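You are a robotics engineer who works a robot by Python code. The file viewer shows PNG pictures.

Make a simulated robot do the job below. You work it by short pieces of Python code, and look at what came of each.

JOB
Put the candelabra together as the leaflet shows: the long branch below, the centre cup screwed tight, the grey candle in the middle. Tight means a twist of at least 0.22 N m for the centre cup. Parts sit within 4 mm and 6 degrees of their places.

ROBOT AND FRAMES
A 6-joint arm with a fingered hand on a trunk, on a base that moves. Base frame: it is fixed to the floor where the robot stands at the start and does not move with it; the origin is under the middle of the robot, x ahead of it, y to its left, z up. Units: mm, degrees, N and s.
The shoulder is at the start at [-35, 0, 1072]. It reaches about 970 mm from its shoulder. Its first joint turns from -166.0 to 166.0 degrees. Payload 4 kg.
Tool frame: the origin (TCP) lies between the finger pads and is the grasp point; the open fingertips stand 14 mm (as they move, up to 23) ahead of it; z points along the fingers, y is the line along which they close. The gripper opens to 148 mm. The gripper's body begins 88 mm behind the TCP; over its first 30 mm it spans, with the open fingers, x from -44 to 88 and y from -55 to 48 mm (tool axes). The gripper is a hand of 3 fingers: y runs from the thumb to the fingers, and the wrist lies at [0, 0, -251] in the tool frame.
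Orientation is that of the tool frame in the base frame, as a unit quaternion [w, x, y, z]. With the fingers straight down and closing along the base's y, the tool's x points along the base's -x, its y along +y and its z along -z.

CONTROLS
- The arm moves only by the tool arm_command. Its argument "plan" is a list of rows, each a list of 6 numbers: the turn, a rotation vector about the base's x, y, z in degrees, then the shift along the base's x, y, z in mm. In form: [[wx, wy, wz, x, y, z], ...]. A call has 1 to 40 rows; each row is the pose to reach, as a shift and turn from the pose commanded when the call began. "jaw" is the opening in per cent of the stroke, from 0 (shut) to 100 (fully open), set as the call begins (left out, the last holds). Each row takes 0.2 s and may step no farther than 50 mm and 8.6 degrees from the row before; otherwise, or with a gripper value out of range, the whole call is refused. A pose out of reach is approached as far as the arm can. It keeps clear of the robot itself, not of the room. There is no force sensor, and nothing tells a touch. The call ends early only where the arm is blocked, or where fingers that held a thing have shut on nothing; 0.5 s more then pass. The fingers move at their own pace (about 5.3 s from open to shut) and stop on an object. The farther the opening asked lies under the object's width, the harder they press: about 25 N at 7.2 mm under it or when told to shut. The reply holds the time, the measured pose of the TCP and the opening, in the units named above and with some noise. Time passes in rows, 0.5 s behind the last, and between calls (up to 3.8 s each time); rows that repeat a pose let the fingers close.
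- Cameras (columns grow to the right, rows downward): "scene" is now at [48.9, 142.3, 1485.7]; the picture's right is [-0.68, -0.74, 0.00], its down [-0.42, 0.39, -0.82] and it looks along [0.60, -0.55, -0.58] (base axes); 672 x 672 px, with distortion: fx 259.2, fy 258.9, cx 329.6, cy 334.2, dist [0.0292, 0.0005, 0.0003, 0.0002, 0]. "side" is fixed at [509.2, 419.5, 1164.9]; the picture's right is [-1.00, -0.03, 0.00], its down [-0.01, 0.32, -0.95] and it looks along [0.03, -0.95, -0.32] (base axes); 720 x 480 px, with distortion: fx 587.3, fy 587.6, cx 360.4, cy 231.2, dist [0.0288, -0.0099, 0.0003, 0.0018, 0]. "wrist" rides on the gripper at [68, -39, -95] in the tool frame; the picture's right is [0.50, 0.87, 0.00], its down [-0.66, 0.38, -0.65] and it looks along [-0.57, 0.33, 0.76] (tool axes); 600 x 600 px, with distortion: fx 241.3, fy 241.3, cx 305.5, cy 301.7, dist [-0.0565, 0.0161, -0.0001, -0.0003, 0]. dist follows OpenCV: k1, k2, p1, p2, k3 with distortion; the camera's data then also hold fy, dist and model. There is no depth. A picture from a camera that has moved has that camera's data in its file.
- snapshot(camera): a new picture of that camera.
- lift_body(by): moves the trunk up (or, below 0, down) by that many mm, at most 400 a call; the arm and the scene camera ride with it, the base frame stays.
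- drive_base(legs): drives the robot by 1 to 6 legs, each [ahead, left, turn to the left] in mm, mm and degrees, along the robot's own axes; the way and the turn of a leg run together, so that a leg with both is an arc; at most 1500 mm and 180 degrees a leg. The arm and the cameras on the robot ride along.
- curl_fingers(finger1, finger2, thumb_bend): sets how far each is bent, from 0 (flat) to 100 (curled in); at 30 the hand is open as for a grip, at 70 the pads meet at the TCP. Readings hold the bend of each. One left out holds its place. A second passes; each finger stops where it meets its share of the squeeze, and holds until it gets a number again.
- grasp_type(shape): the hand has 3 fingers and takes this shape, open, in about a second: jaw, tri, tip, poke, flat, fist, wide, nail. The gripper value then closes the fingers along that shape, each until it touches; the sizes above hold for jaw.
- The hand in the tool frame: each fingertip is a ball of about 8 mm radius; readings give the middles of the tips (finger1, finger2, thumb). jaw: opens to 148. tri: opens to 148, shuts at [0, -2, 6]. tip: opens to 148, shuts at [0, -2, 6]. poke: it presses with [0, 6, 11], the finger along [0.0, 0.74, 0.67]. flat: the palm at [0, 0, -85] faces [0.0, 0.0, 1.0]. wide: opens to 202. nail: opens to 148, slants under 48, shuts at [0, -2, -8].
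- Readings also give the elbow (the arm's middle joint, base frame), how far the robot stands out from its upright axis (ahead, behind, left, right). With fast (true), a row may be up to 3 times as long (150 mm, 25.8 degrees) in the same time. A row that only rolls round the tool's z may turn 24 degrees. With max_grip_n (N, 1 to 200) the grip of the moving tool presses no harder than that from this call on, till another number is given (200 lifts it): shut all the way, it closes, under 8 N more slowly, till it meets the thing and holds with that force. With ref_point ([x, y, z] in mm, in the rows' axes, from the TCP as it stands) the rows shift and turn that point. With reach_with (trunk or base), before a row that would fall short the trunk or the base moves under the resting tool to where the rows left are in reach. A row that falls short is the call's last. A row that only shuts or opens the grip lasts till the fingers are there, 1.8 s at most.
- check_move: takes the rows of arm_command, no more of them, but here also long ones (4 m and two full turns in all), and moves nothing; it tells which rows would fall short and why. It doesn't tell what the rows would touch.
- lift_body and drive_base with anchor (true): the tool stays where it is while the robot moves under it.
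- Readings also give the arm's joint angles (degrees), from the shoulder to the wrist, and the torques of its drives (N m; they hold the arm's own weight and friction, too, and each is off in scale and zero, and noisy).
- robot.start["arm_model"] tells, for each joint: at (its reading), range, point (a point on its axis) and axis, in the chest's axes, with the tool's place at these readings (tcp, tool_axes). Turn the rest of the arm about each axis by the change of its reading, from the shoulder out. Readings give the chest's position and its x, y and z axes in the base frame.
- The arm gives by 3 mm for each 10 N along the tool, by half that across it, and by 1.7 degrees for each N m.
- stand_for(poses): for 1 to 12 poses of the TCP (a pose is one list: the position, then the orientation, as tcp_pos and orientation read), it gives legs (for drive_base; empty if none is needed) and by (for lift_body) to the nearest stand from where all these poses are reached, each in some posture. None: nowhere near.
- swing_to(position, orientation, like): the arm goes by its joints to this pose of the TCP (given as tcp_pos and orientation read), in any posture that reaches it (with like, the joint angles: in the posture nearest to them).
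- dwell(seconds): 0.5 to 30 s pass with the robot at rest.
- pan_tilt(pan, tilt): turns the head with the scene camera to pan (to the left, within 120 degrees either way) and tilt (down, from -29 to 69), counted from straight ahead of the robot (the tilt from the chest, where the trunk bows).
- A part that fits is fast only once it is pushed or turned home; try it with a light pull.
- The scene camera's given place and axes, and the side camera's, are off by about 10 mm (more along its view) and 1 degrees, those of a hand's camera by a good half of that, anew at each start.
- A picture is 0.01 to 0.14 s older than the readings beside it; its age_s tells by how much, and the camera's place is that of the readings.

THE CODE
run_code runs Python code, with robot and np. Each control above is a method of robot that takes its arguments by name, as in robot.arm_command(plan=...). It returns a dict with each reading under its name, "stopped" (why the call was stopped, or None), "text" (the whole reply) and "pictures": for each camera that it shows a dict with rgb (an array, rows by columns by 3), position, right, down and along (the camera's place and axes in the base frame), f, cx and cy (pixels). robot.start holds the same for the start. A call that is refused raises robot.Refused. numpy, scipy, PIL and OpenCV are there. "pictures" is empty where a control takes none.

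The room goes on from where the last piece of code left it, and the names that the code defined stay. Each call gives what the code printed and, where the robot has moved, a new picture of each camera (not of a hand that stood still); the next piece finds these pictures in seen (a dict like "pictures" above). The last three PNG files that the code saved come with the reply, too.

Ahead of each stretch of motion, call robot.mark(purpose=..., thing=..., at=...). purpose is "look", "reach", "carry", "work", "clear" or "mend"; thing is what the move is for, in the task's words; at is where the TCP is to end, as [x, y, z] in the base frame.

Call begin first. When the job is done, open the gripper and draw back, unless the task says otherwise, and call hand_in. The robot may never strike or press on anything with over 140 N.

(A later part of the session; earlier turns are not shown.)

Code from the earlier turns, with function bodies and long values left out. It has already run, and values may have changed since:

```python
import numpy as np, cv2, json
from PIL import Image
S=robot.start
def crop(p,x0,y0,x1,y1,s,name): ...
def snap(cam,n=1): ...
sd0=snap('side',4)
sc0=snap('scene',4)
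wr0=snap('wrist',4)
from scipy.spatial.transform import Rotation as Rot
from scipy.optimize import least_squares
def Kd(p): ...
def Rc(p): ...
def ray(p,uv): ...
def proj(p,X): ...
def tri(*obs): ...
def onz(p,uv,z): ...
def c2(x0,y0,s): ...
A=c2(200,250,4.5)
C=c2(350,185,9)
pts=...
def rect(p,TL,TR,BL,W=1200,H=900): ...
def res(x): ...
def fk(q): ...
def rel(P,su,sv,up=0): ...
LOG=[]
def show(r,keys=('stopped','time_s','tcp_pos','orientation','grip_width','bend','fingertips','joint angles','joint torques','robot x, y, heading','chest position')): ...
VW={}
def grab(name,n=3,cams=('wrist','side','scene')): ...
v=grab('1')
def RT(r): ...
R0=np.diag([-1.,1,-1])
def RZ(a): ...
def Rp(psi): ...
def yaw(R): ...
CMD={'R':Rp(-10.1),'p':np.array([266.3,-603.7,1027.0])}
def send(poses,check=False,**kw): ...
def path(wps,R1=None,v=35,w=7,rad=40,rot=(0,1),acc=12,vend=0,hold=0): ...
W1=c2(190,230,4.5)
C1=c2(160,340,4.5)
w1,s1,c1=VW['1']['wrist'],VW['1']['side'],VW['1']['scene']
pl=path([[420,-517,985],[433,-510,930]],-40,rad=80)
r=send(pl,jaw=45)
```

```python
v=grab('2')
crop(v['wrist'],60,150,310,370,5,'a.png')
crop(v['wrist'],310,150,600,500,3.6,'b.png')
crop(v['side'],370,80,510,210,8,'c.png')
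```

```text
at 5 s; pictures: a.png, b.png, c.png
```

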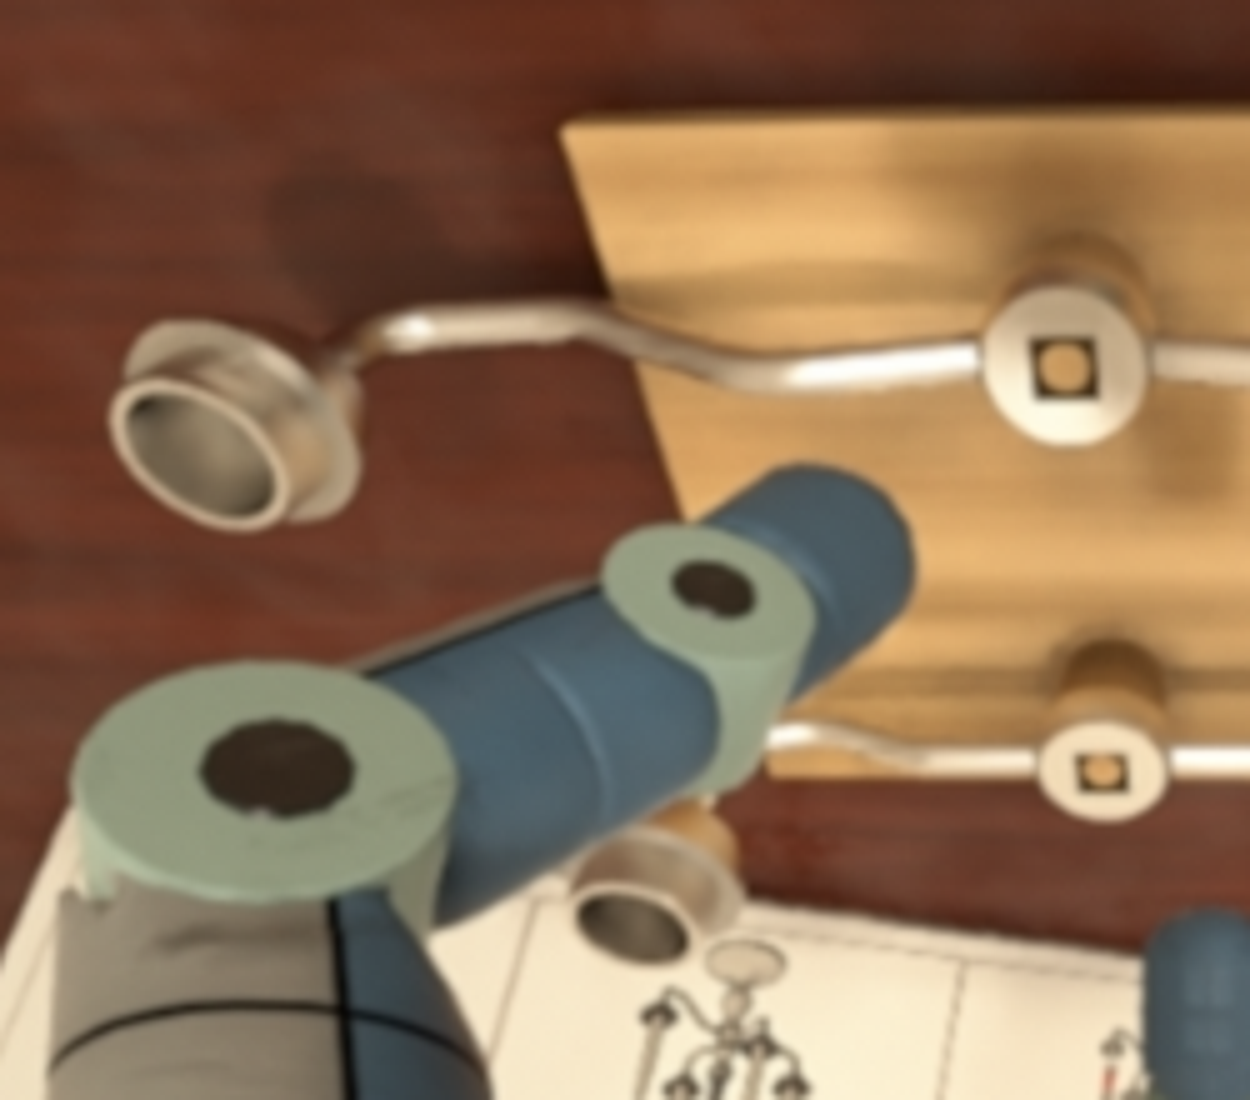

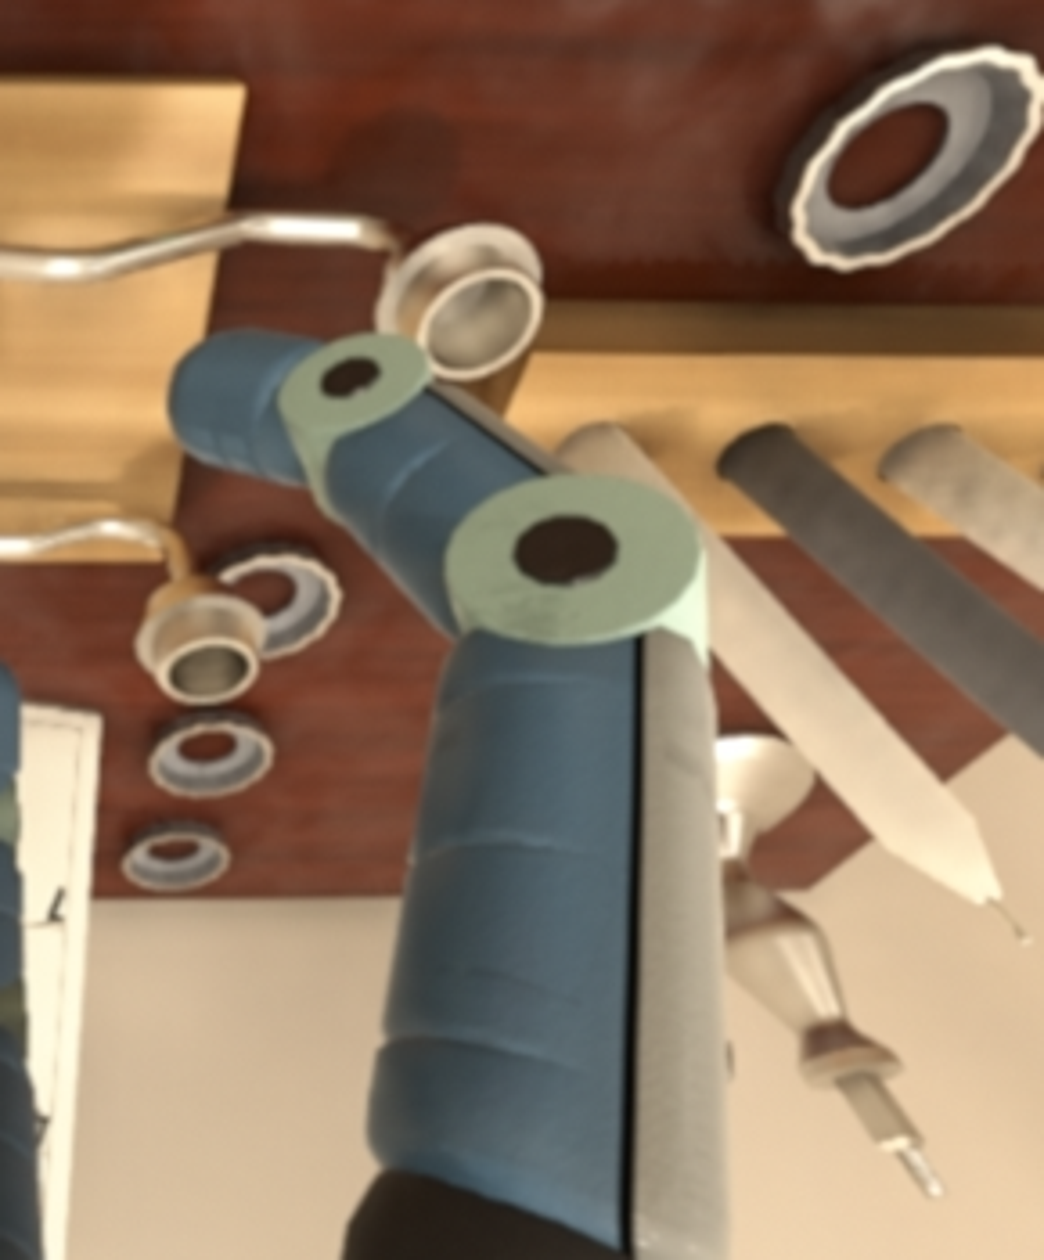

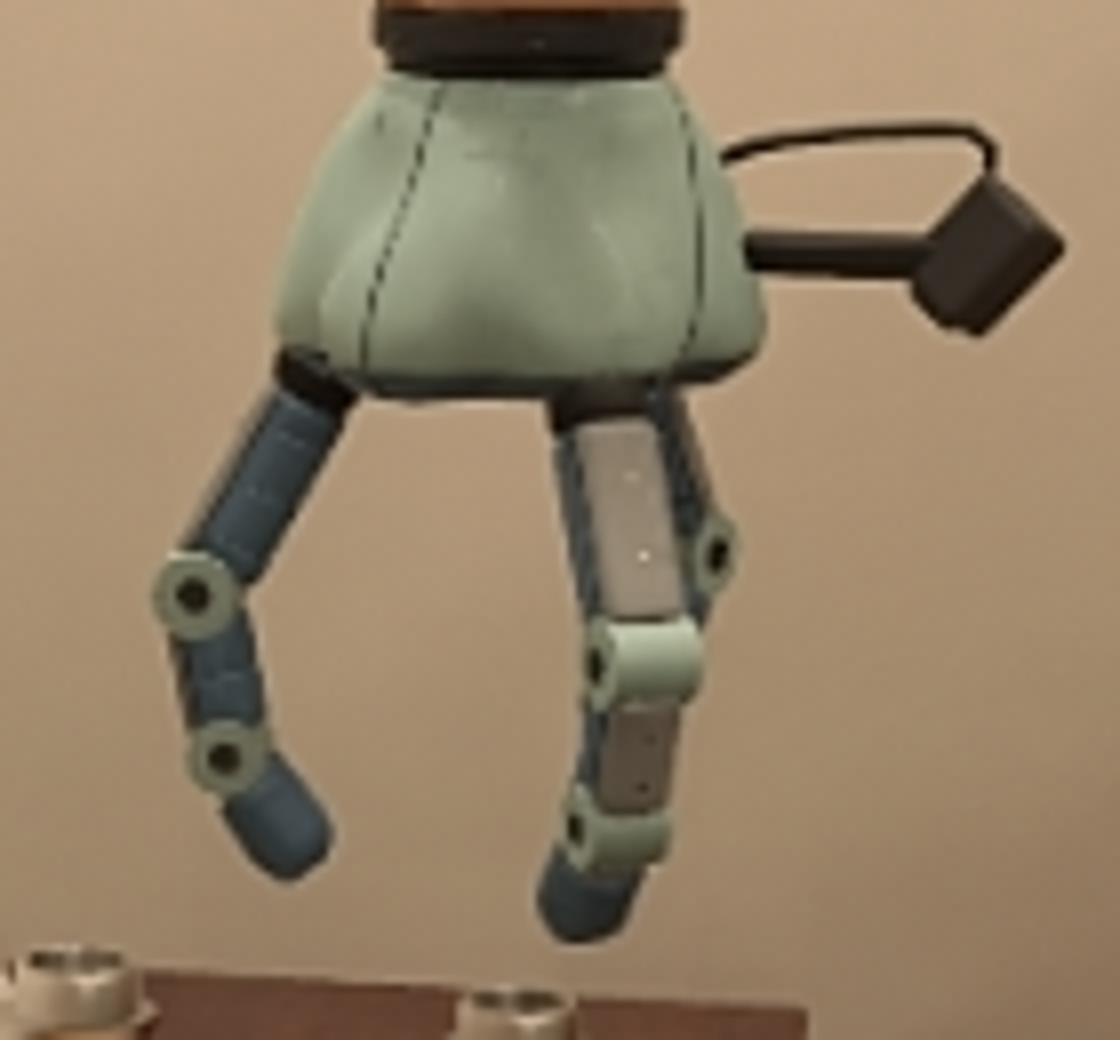

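```python
W0=c2(0,230,3);Wa=c2(60,150,5);Wb=c2(310,150,3.6);F=c2(240,160,3.6)
OBS=[]
def add(view,cam,conv,d,s=0.4):
    for k,uv in d.items(): OBS.append((view,cam,k,np.array(conv(*uv) if conv else uv,float),s))
for k,(a,b) in pts.items():
    OBS.append(('0','scene',k,np.array(a),.5));OBS.append(('0','side',k,np.array(b),.5))
add('0','scene',A,{'short near':(697,448),'board nl':(666,500),'board fl':(828,430),'ring2':(551,438),'blk nl':(272,686),'blk nr':(305,754),'blk fr':(649,592),'c5 top':(591,437),'tab BL':(65,512),'leaf BR':(974,358)},.5)
add('0','side',F,{'blk nl':(131,891),'blk nr':(371,925),'blk fr':(541,490),'tab FR':(831,167),'ring2':(46,444)},.5)
add('0','wrist',W0,{'long hub':(443,208),'long far':(101,103),'long near':(653,357),'short near':(510,416),'board nr':(644,216),'ring4':(865,353),'ring3':(587,383),'ring1':(497,475),'blk fl':(665,397),'pin top':(735,727),'c5 top':(678,596),'c3 top':(828,640),'leaf BL':(487,388)},.6)
add('1','wrist',W1,{'long hub':(518,306),'short hub':(403,461),'long far':(117,198),'long near':(832,494),'short far':(162,472),'short near':(597,625),'board nr':(767,288),'board fr':(326,70),'board fl':(178,366),'ring4':(1061,466),'blk fl':(754,573),'pin top':(850,1075),'c5 top':(933,866),'leaf BL':(440,599),'tab BL':(858,878)},.5)
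add('1','scene',C1,{'long hub':(988,380),'short hub':(878,291),'long far':(1119,238),'long near':(838,493),'short far':(968,180),'short near':(784,321),'board nr':(923,546),'board fr':(1108,362),'board fl':(930,229),'board nl':(748,372),'ring4':(660,769),'ring3':(670,385),'ring2':(588,294),'ring1':(520,219),'blk nl':(211,847),'blk nr':(272,979),'blk fr':(745,550),'pin top':(118,304),'c5 top':(653,388),'grey top':(556,406),'c3 top':(465,527),'c2 top':(353,610),'c1 top':(228,708),'leaf BL':(671,279),'leaf BR':(1076,96),'cup top':(436,928)},.5)
add('2','wrist',Wa,{'long hub':(1065,368),'short hub':(1102,772),'long far':(202,455),'short far':(632,924),'board fr':(560,127),'board fl':(771,776)},.35)
add('2','wrist',Wb,{'long near':(480,324),'short near':(208,670),'board nr':(246,86),'ring4':(915,160),'ring2':(211,759),'ring1':(176,860),'leaf BL':(101,714),'pin top':(935,1191),'c5 top':(992,897)},.4)
TIPS=[]  # view,cam,finger,uv,sigma
S1=c2(460,0,7);S2=c2(370,80,8)
TIPS+=[('1','side',0,S1(815,848),.7),('1','side',1,S1(175,832),.7),('1','side',2,S1(464,774),.7),('2','side',1,S2(293,840),.7),('2','side',0,S2(580,903),.7)]
TIPS+=[('2','wrist',2,Wa(838,545),2),('2','wrist',0,Wb(228,398),2),('2','wrist',1,Wa(1208,962),1.5)]
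MR=np.array([[0.5,-0.6553,-0.566],[0.866,0.3786,0.3265],[0,-0.6533,0.7571]]);u_,_,vt_=np.linalg.svd(MR);MR=u_@vt_
def corr(p,x,y=None):
    R=Rc(p);q=dict(p);t=p['position']+R@x[:3];R=R@Rot.from_rotvec(x[3:6],degrees=True).as_matrix()
    if y is not None: t=t+y[:3];R=Rot.from_rotvec(y[3:6],degrees=True).as_matrix()@R
    q['position']=t;q['right'],q['down'],q['along']=R.T;return q
PT={};CAL={c:np.zeros(6) for c in('wrist','scene','side')};PV={}
LEVEL=[['board nr','board fr','board nl','board fl'],['ring1','ring2','ring3','ring4'],['long near','long far'],['short near','short far'],['long hub','short hub'],['c1 top','c2 top','c3 top','c5 top'],['blk nl','blk nr','blk fr','blk fl']]
def BA(sp=.7,sr=.08,verbose=True):
    names=sorted({o[2] for o in OBS if sum(q[2]==o[2] for q in OBS)>1})
    views=sorted({(o[0],o[1]) for o in OBS if o[1]!='side'})
    for n in names:
        if n not in PT: PT[n]=tri(*[(VW[o[0]][o[1]],o[3]) for o in OBS if o[2]==n])[0]
    x0=np.r_[CAL['wrist'],CAL['scene'],CAL['side'],np.zeros(6*len(views)),np.ravel([PT[n] for n in names])]
    groups={}
    for o in OBS:
        if o[2] in names: groups.setdefault((o[0],o[1]),[]).append(o)
    def un(x):
        return {'wrist':x[:6],'scene':x[6:12],'side':x[12:18]},{v:x[18+6*i:24+6*i] for i,v in enumerate(views)},dict(zip(names,x[18+6*len(views):].reshape(-1,3)))
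    def f(x,rep=False):
        cal,pv,P=un(x);out=[]
        for (vw,c),g in groups.items():
            q=corr(VW[vw][c],cal[c],pv.get((vw,c)))
            e=proj(q,[P[o[2]] for o in g])-np.array([o[3] for o in g]);out.append((e/np.array([o[4] for o in g])[:,None]).ravel())
            if rep: print(vw,c,'rms %.2f'%np.sqrt((e**2).mean()),[(o[2],ee.round(1).tolist()) for o,ee in zip(g,e) if np.abs(ee).max()>1.1])
        for vw,c,i,uv,s in TIPS:
            R,t=RT(VW[vw]['r']);X=R@VW[vw]['r']['fingertips'][i]+t
            e=proj(corr(VW[vw][c],cal[c],pv.get((vw,c))),X)[0]-uv;out.append(e/s)
            if rep: print('tip',vw,c,i,e.round(1))
        for L in LEVEL:
            z=np.array([P[n][2] for n in L if n in P]);out.append((z-z.mean())/.3)
        out+=[cal['wrist']/[4,4,5,.6,.6,.6],cal['scene']/[8,8,14,1,1,1],cal['side']/[8,8,14,1,1,1]]+[pv[v]/([sp]*3+[sr]*3) for v in views]
        return np.concatenate(out)
    r=least_squares(f,x0,loss='soft_l1',f_scale=2)
    cal,pv,P=un(r.x);CAL.update(cal);PV.update(pv);PT.update(P)
    sd=np.sqrt(np.diag(np.linalg.inv(r.jac.T@r.jac)))
    if verbose:
        f(r.x,True)
        for i,c in enumerate(('wrist','scene','side')): print(c,cal[c].round(2),'+-',sd[6*i:6*i+6].round(2))
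        for v in views: print(v,pv[v].round(2))
        sp_=un(sd)[2]
        for n in names: print(n,P[n].round(1),sp_[n].round(1))
BA()
def cam(vw,c='wrist'): return corr(VW[vw][c],CAL[c],PV.get((vw,c)))
for k in VW:
    R,t=RT(VW[k]['r']);print(R.T@(VW[k]['wrist']['position']-t))
```

```text
0 scene rms 0.33 []
0 side rms 0.23 []
0 wrist rms 0.31 []
1 wrist rms 0.24 []
1 scene rms 0.24 []
2 wrist rms 0.13 []
tip 1 side 0 [-0.4  0.5]
tip 1 side 1 [ 0.9 -0.3]
tip 1 side 2 [0.5 0.7]
tip 2 side 1 [ 0.2 -0.4]
tip 2 side 0 [-0.  -0.3]
tip 2 wrist 2 [0.7 2.4]
tip 2 wrist 0 [-0.5 -0.7]
tip 2 wrist 1 [ 0.5 -0.3]
wrist [ 3.15 -2.76 -5.21 -0.15 -0.3  -0.04] +- [0.9  0.85 1.01 0.12 0.14 0.14]
scene [11.24 -0.63  2.37 -0.38  0.11 -0.13] +- [3.03 2.41 2.43 0.16 0.19 0.17]
side [-2.3   5.43  0.01 -0.31 -0.42 -0.06] +- [3.05 1.74 2.93 0.1  0.17 0.12]
('0', 'scene') [-0.14 -0.03 -0.09  0.01  0.04 -0.03]
('0', 'wrist') [ 0.22  0.06  0.08  0.01 -0.02  0.01]
('1', 'scene') [ 0.09 -0.05  0.09 -0.01 -0.04  0.03]
('1', 'wrist') [-0.13  0.28 -0.26 -0.01  0.05  0.03]
('2', 'wrist') [-0.35 -0.1   0.2  -0.02 -0.03 -0.05]
blk fl [ 569.8 -371.4  796.6] [2.  1.4 1.2]
blk fr [ 499.9 -358.3  796.5] [1.1 1.6 1.2]
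blk nl [618.3 -85.7 796.6] [1.7 1.7 1.2]
blk nr [549.6 -73.9 796.5] [1.6 1.7 1.2]
board fl [ 552.2 -664.7  771.6] [1.1 1.1 1. ]
board fr [ 386.1 -635.2  771.6] [0.7 0.9 1. ]
board nl [ 585.6 -470.5  771.6] [1.8 1.8 1. ]
board nr [ 420.8 -438.7  771.6] [0.8 0.8 0.9]
c1 top [ 578.7 -112.6  946.9] [1.6 1.6 0.9]
c2 top [ 569.5 -167.6  946.7] [1.5 1.6 0.9]
c3 top [ 559.9 -222.5  946.7] [1.3 1.4 0.9]
c5 top [ 540.2 -332.8  946.8] [1.2 1.1 0.8]
collar [ 825.5 -194.4  899.9] [2.4 3.1 1.8]
cup top [ 493.8 -127.9  827.8] [1.5 1.6 1.3]
grey top [ 550.3 -278.1  986.3] [1.2 1.7 1. ]
leaf BL [ 686.5 -501.4  766. ] [1.3 1.2 1.2]
leaf BR [ 534.1 -903.   757.4] [ 6.3 15.4 12.4]
leaf TL [ 826.2 -558.2 1025.3] [2.2 4.2 1.4]
leaf TR [ 669.4 -949.1 1025.3] [2.2 6.  1.6]
long far [ 412.2 -686.1  840.1] [0.7 0.9 0.8]
long hub [ 437.4 -543.   808.2] [0.7 0.7 0.9]
long near [ 462.5 -399.8  840.1] [0.8 0.8 0.8]
pin top [ 825.7 -194.3  941. ] [1.8 1.7 1.2]
ring1 [ 819.6 -471.2  771.9] [1.7 1.5 1.1]
ring2 [ 723.4 -451.1  771.9] [1.4 1.3 1.1]
ring3 [ 622.2 -428.7  771.9] [1.8 1.5 1.1]
ring4 [ 470.8 -248.9  771.9] [1.1 1.2 1. ]
short far [ 518.9 -654.2  857.8] [0.9 1.  0.9]
short hub [ 536.  -560.7  808.3] [0.9 0.8 0.9]
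short near [ 552.3 -466.7  857.9] [1.2 0.8 1. ]
tab BL [957.1 -62.  759.2] [4.  2.7 2.7]
[ 66.00833618 -39.73190834 -93.76809166]
[ 66.77895767 -39.74111273 -94.14023992]
[ 65.83639144 -37.94047433 -93.44982595]
at 5 s; pictures: none, as the robot has not moved
```

```python
def circ(c,r,n=48,R=None):
    a=np.linspace(0,2*np.pi,n+1);X=np.c_[r*np.cos(a),r*np.sin(a),0*a]
    return (X if R is None else X@R.T)+np.array(c,float)
def sq(c,w,ang):
    return np.array([[1,1,0],[-1,1,0],[-1,-1,0],[1,-1,0],[1,1,0]])*w/2@RZ(ang).T+np.array(c,float)
def ov(p,curves,box,s,name=None,col=(0,255,0),gain=1,gamma=1):
    if len(box)==3: box=(int(box[0]-box[2]),int(box[1]-box[2]),int(box[0]-box[2])+2*box[2],int(box[1]-box[2])+2*box[2])
    x0,y0,x1,y1=box
    a=255*np.clip(np.asarray(p['rgb'],float)/255*gain,0,1)**gamma
    im=np.array(Image.fromarray(a.astype(np.uint8)).crop(box).resize((int((x1-x0)*s),int((y1-y0)*s)),Image.BICUBIC))
    for X in curves:
        uv=(proj(p,X)-[x0,y0]+.5)*s-.5
        if len(uv)==1: cv2.drawMarker(im,tuple(np.round(uv[0]).astype(int).tolist()),(255,0,0),cv2.MARKER_CROSS,12,1)
        else: cv2.polylines(im,[np.round(uv*16).astype(np.int32)],False,col,1,cv2.LINE_AA,4)
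    if name: Image.fromarray(im).save(name);print(name,box,s)
    return im
def cat(ims,name): 
    h=max(i.shape[0] for i in ims);Image.fromarray(np.hstack([np.pad(i,((0,h-i.shape[0]),(0,4),(0,0))) for i in ims])).save(name)
def at(p,X,h): return (*proj(p,X)[0],h)
Z=np.array([0,0,1.])
H=PT['long hub'];w=cam('2');sdc=cam('0','side')
cv=[circ(H-2*Z,15.5),sq(H,12.6,80),circ(H-12*Z,15.5),circ([*H[:2],771.6],13)]
cat([ov(w,cv,at(w,H,28),12),ov(sdc,cv,at(sdc,H-10*Z,24),14)],'a.png')
P=PT['pin top']
cv=[circ(P,4),sq(P-16*Z,12,55),sq(P-41*Z,12,55),circ(P-41*Z,18),circ([*P[:2],760],65),circ([*P[:2],767],65)]
cat([ov(sdc,cv,at(sdc,P-22*Z,30),11),ov(sdc,cv,at(sdc,P-165*Z,66),5)],'b.png')
P=PT['cup top'];Q=PT['long near']
cv=[circ(P,13),circ(P,11),circ(P-12*Z,18),circ([*P[:2],760],15.5),circ([*P[:2],774],15.5),circ(PT['ring4'],29.5),circ(PT['ring4']-9*Z,15.5),circ(Q,13),circ(Q,11),circ(Q-12*Z,18)]
cat([ov(sdc,cv,(365,330,445,420),9),ov(w,cv,at(w,Q-5*Z,30),10)],'c.png')
```

```text
at 5 s; pictures: a.png, b.png, c.png
```

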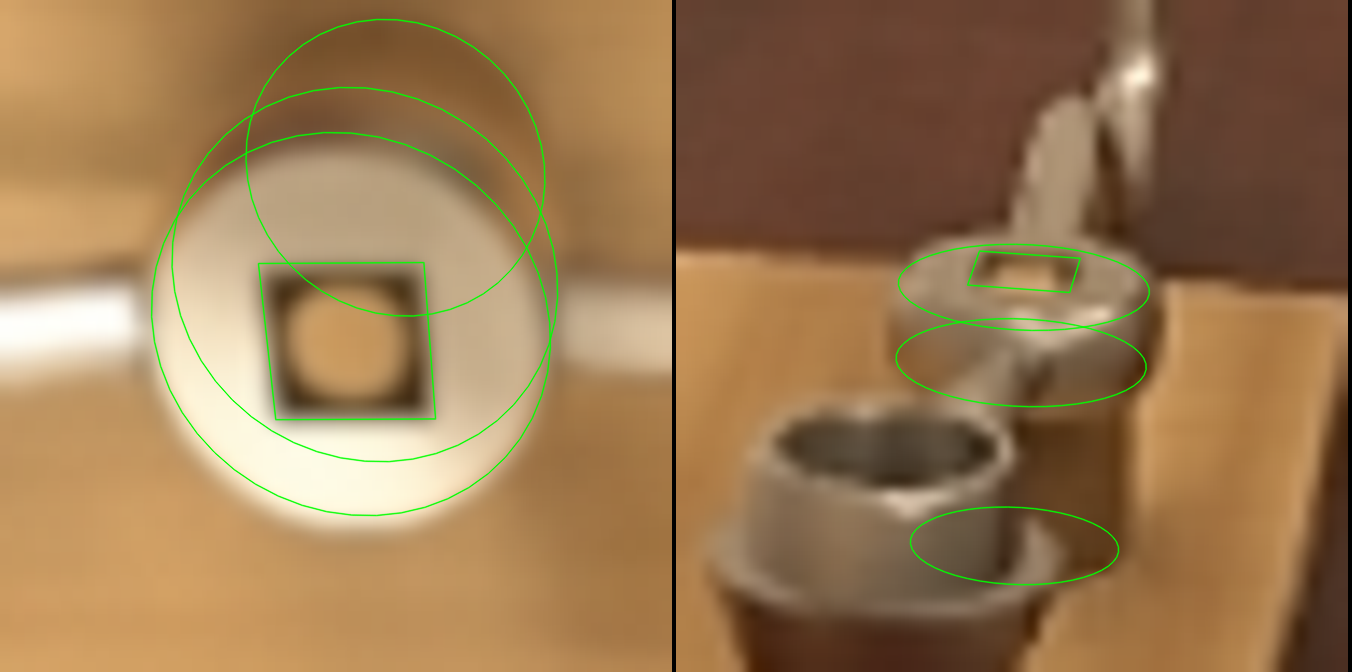

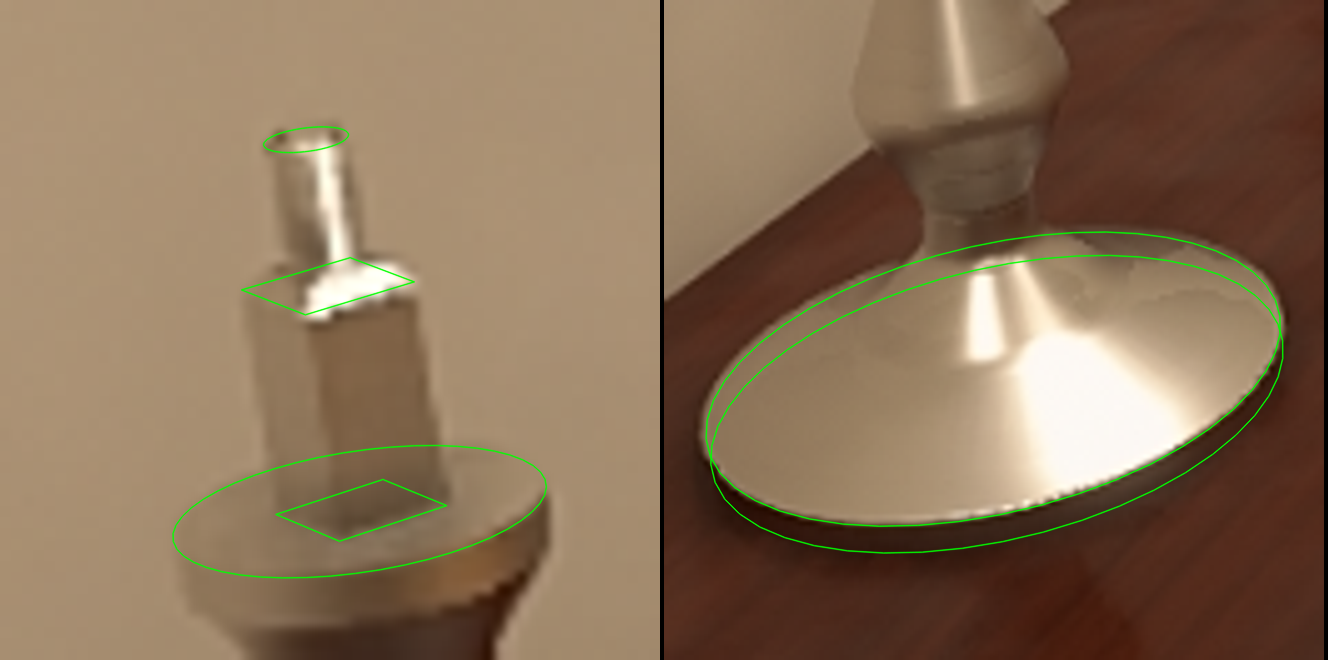

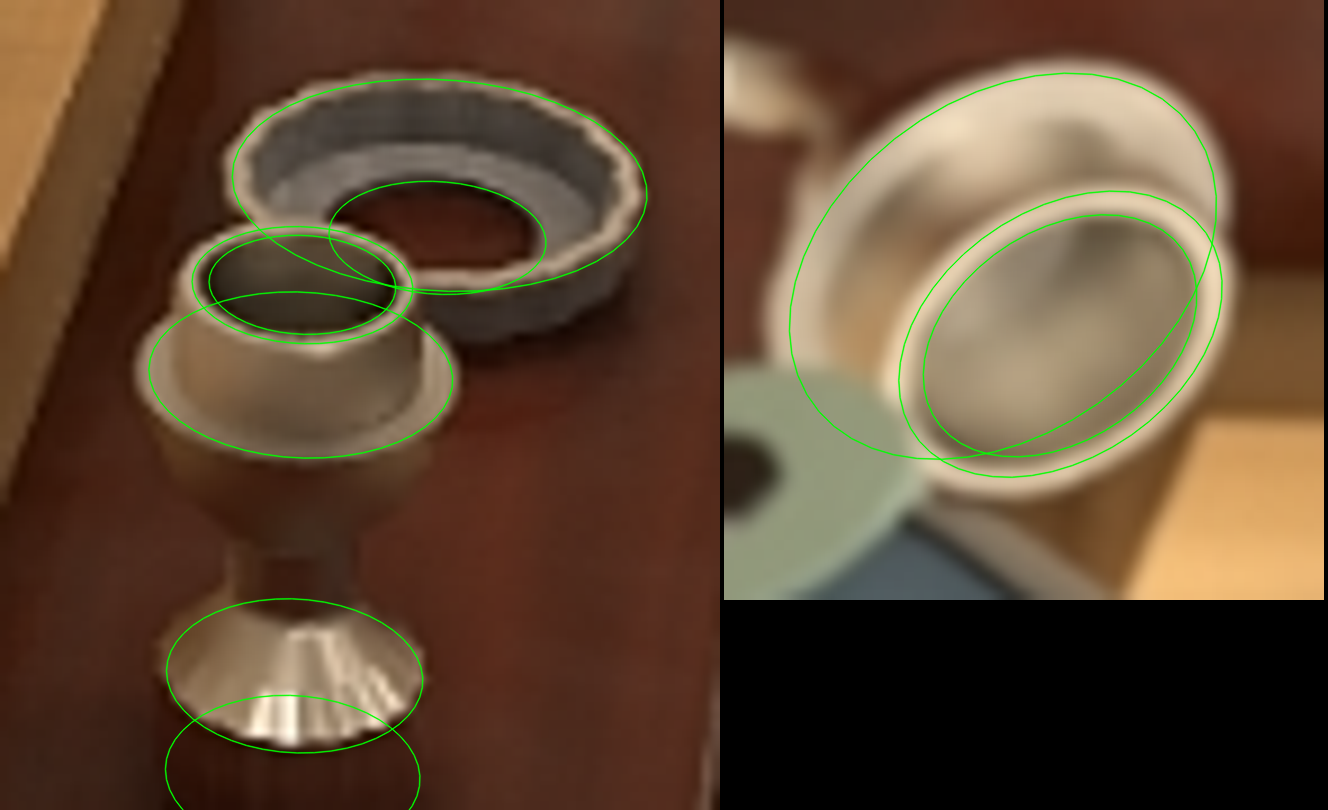

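```python
OFF=np.array([0.5,-1.5,-1.8])   # measured minus commanded
H=(PT['long hub']+ (PT['long near']+PT['long far'])/2)/2;H[2]=808.7
d=PT['long near']-PT['long far'];al=np.degrees(np.arctan2(d[1],d[0]));print(H,al)
robot.mark(purpose='reach',thing='long branch',at=H.tolist())
r=send(path([H-OFF+45*Z,H-OFF],al-120,v=25,acc=9),jaw=40)
v=grab('3');w=cam('3')
H=PT['long hub']
cv=[circ(H-2*Z,16),sq(H,12.8,80),circ(PT['short hub'],16),circ(PT['short near'],13),circ(PT['short far'],13)]
ov(w,cv,(150,150,450,450),4,'a.png');crop(v['side'],370,170,500,300,8,'b.png')
R,t=RT(r);print(R.T@(v['wrist']['position']-t))
```

```text
[ 437.38867619 -543.00003506  808.7       ] 80.0438445693318
stopped None t 6.9 rows 9 tcp [ 437.2 -542.2  810.9] err [ 0.3 -0.7  0.4] roterr [-0.15 -0.07  0.08] yaw -39.9 w 57.9
  tips [[32.6, 18.4, 6.4], [-31.7, 18.9, 6.3], [0.0, -36.8, 6.3]] q [42.8, 29.5, 0.0, 115.8, 14.1, 28.1, -115.2] tau [1.99, -17.54, -0.38, -3.63, 0.07, -0.05, -0.03]
a.png (150, 150, 450, 450) 4
[ 66.30364563 -39.15762394 -93.32334683]
at 7 s; pictures: scene, wrist, side, a.png, b.png
```

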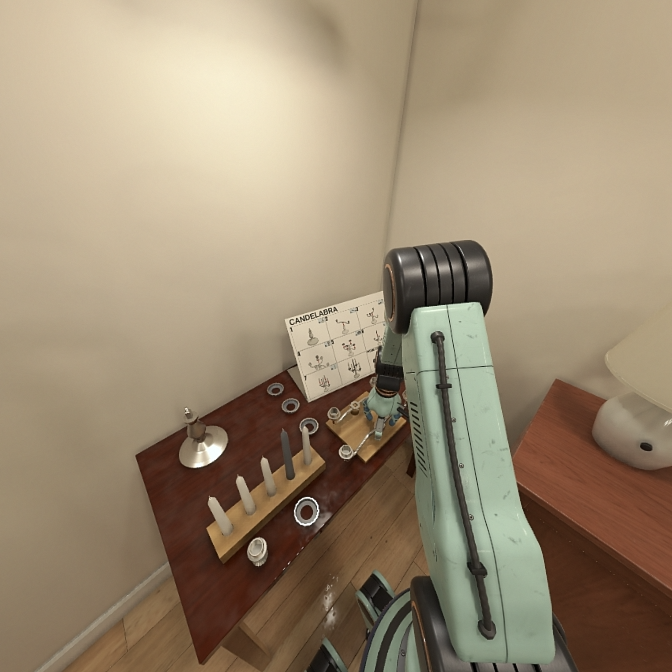

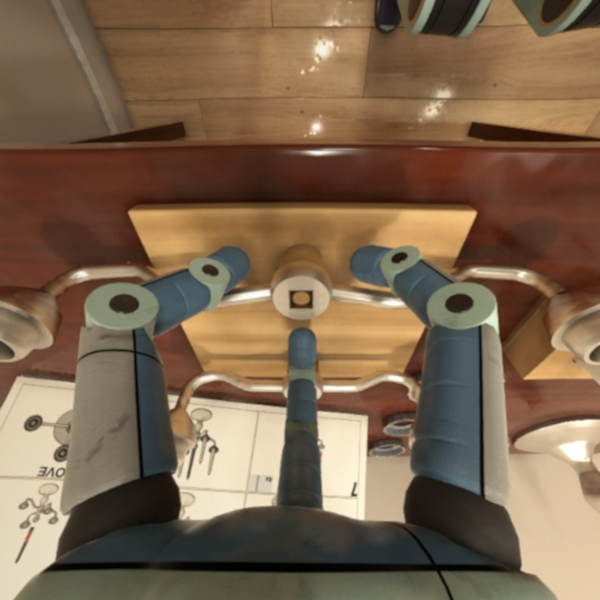

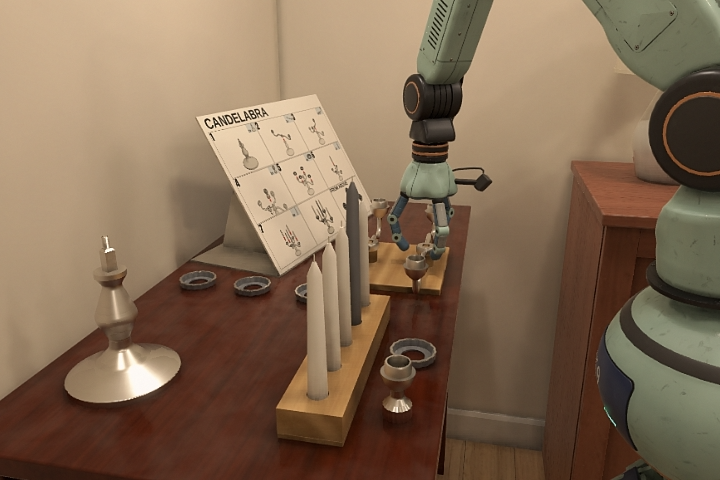

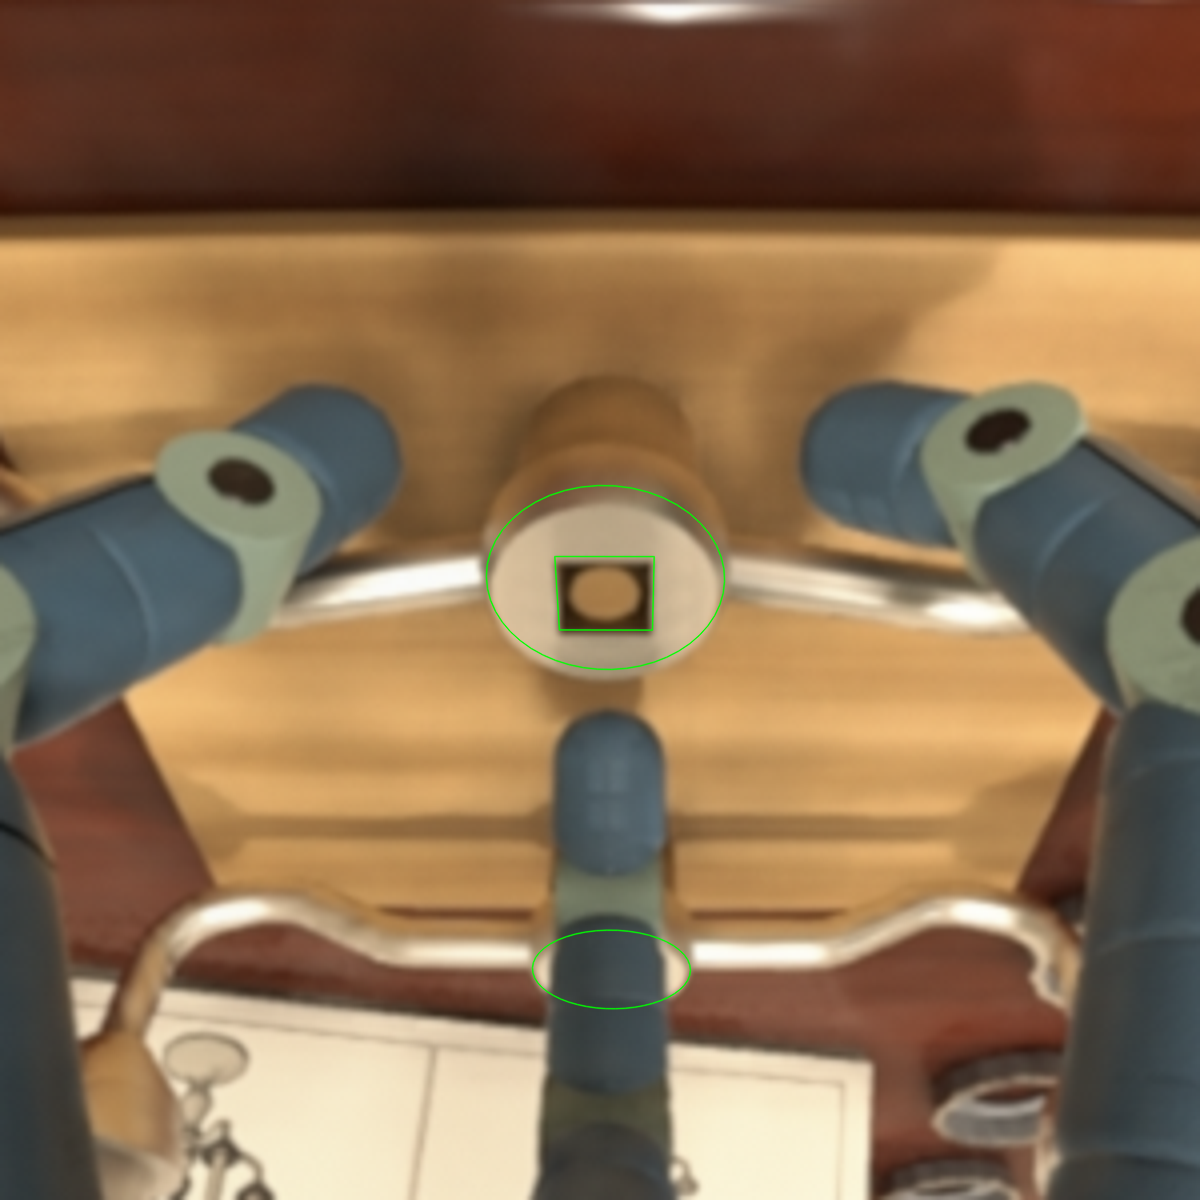

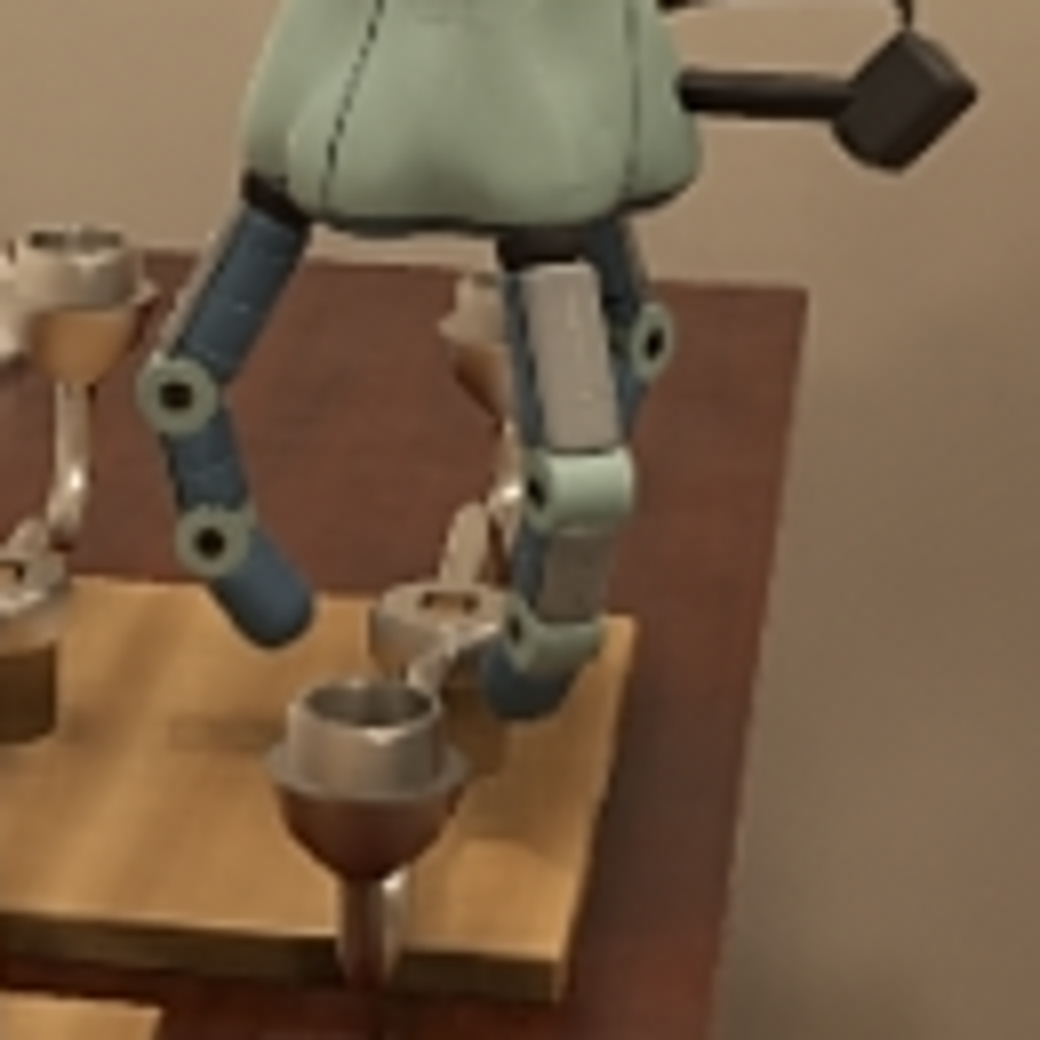

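```python
W3=c2(150,150,4);S3=c2(370,170,8)
add('3','wrist',W3,{'long hub':(605,597),'leaf BL':(872,1062)},.3)
TIPS+=[('3','side',1,S3(275,606),.7),('3','side',0,S3(521,680),.7),('3','wrist',1,W3(609,767),1.)]
r=send([(CMD['R'],CMD['p']+[0,0,-2.3])]*7,jaw=0)
v=grab('4');w=cam('4')
ov(w,cv[:2],(200,200,400,400),5,'a.png')
Image.fromarray(rect(cam('2'),PT['leaf TL'],PT['leaf TR'],PT['leaf BL'])).save('b.png')
Image.fromarray(rect(cam('3'),PT['leaf TL'],PT['leaf TR'],PT['leaf BL'])).save('c.png')
R,t=RT(r);print(R.T@(v['wrist']['position']-t))
```

```text
stopped None t 9.1 rows 7 tcp [ 436.7 -543.4  807.6] err [-0.2 -1.9 -0.6] roterr [-0.15 -0.07  0.08] yaw -39.9 w 28.4
  tips [[18.0, 11.1, 5.9], [-18.8, 10.6, 5.7], [0.2, -21.1, 4.6]] q [42.8, 29.8, 0.0, 115.8, 14.3, 27.8, -115.3] tau [1.92, -17.84, -0.17, -4.13, -0.03, -0.05, 0.02]
a.png (200, 200, 400, 400) 5
[ 67.35393541 -37.43129796 -94.02810919]
at 9 s; pictures: scene, wrist, side, a.png, b.png, c.png
```

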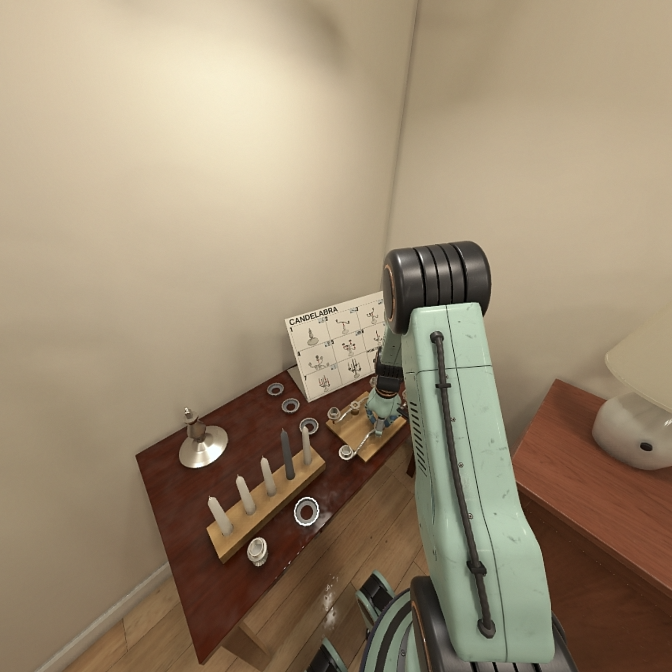

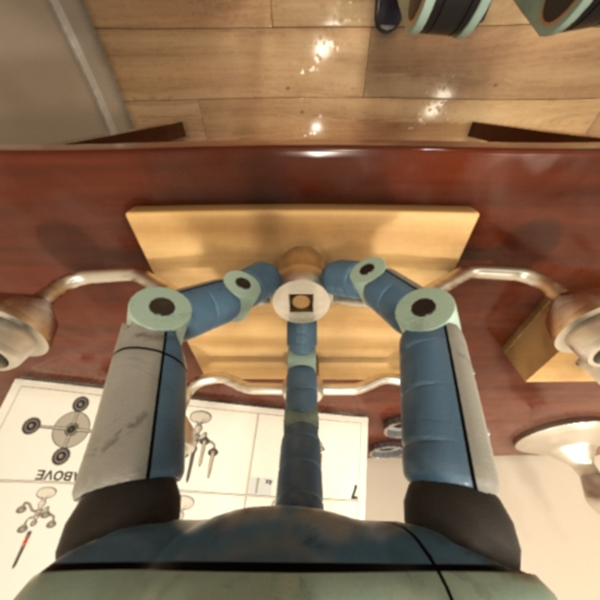

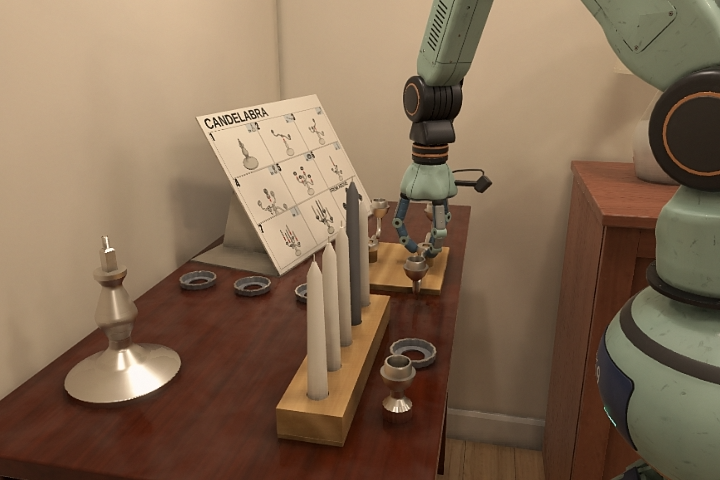

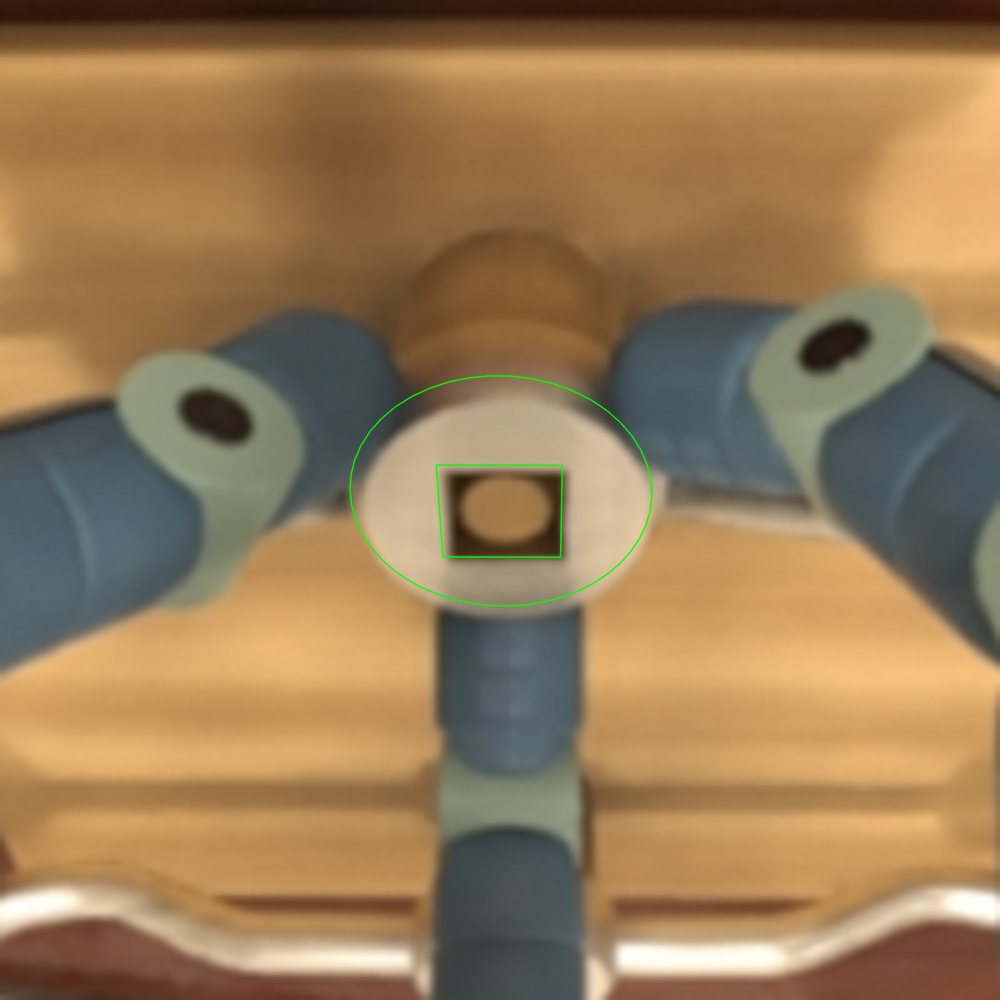

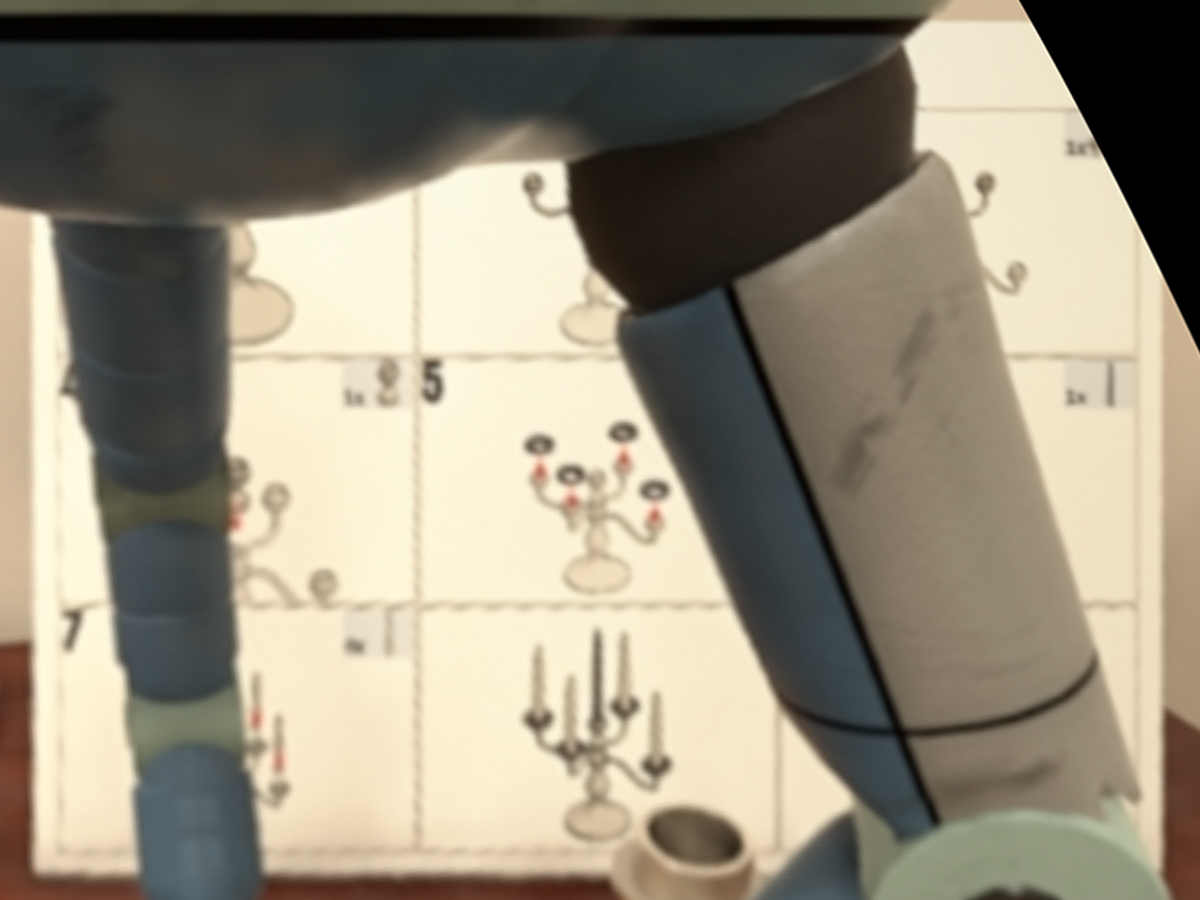

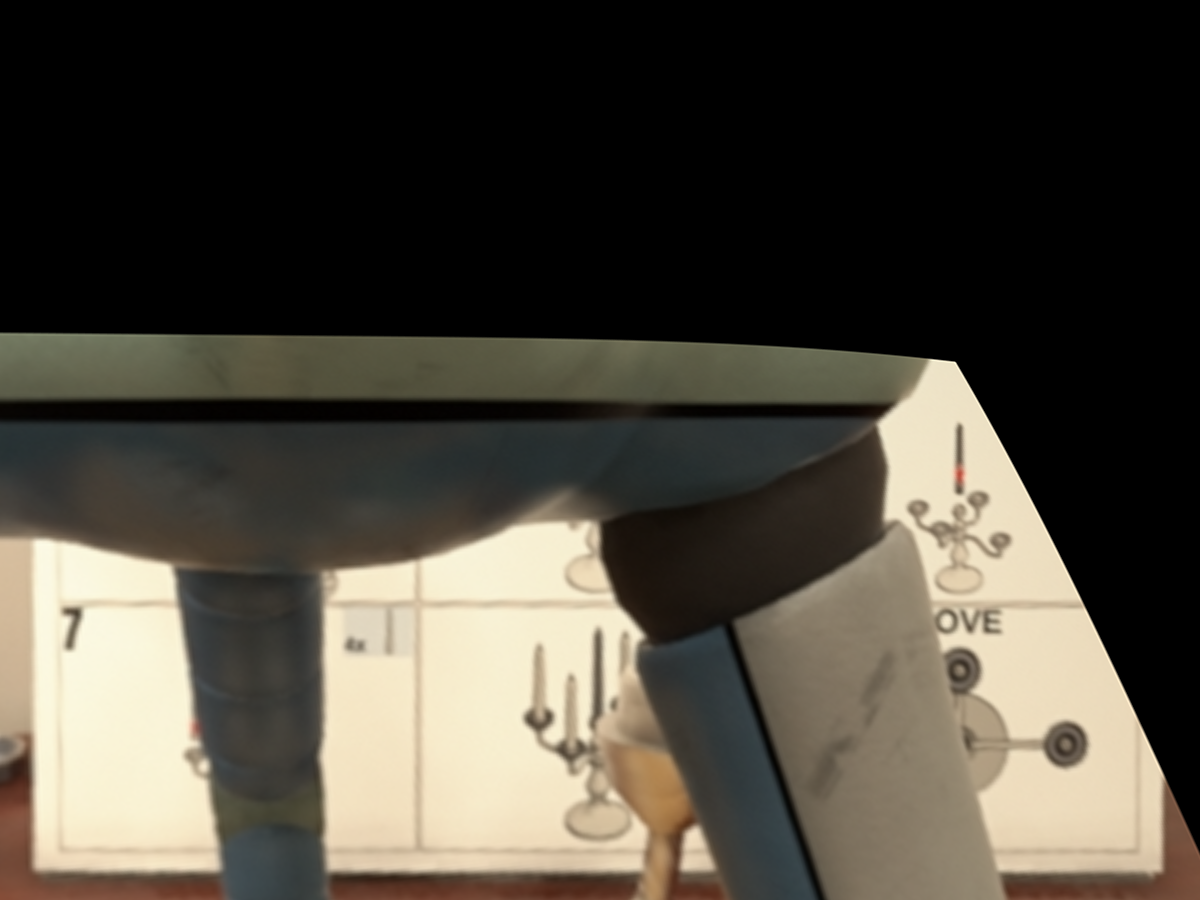

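```python
robot.mark(purpose='carry',thing='long branch',at=[826,-194,914])
r=send(path([CMD['p']+[0,0,70]],v=20,acc=5))
v=grab('5');w=cam('5')
cat([ov(cam('4'),[],(0,200,600,400),2).transpose(1,0,2),ov(w,[],(0,200,600,400),2).transpose(1,0,2)],'a.png');Image.open('a.png').transpose(Image.TRANSPOSE).save('a.png')
R,t=RT(r);print(R.T@(v['wrist']['position']-t))
```

```text
stopped None t 11.4 rows 7 tcp [ 438.5 -540.4  877.4] err [ 1.6  1.1 -0.8] roterr [-0.15 -0.07  0.08] yaw -39.9 w 28.4
  tips [[18.0, 11.1, 5.9], [-18.8, 10.6, 5.7], [0.2, -21.1, 4.6]] q [43.7, 21.2, 0.0, 115.2, 11.2, 36.9, -112.5] tau [1.85, -16.32, -0.09, -5.51, 0.01, -0.02, -0.06]
[ 66.00579548 -40.60478416 -93.92085214]
at 11 s; pictures: scene, wrist, side, a.png
```

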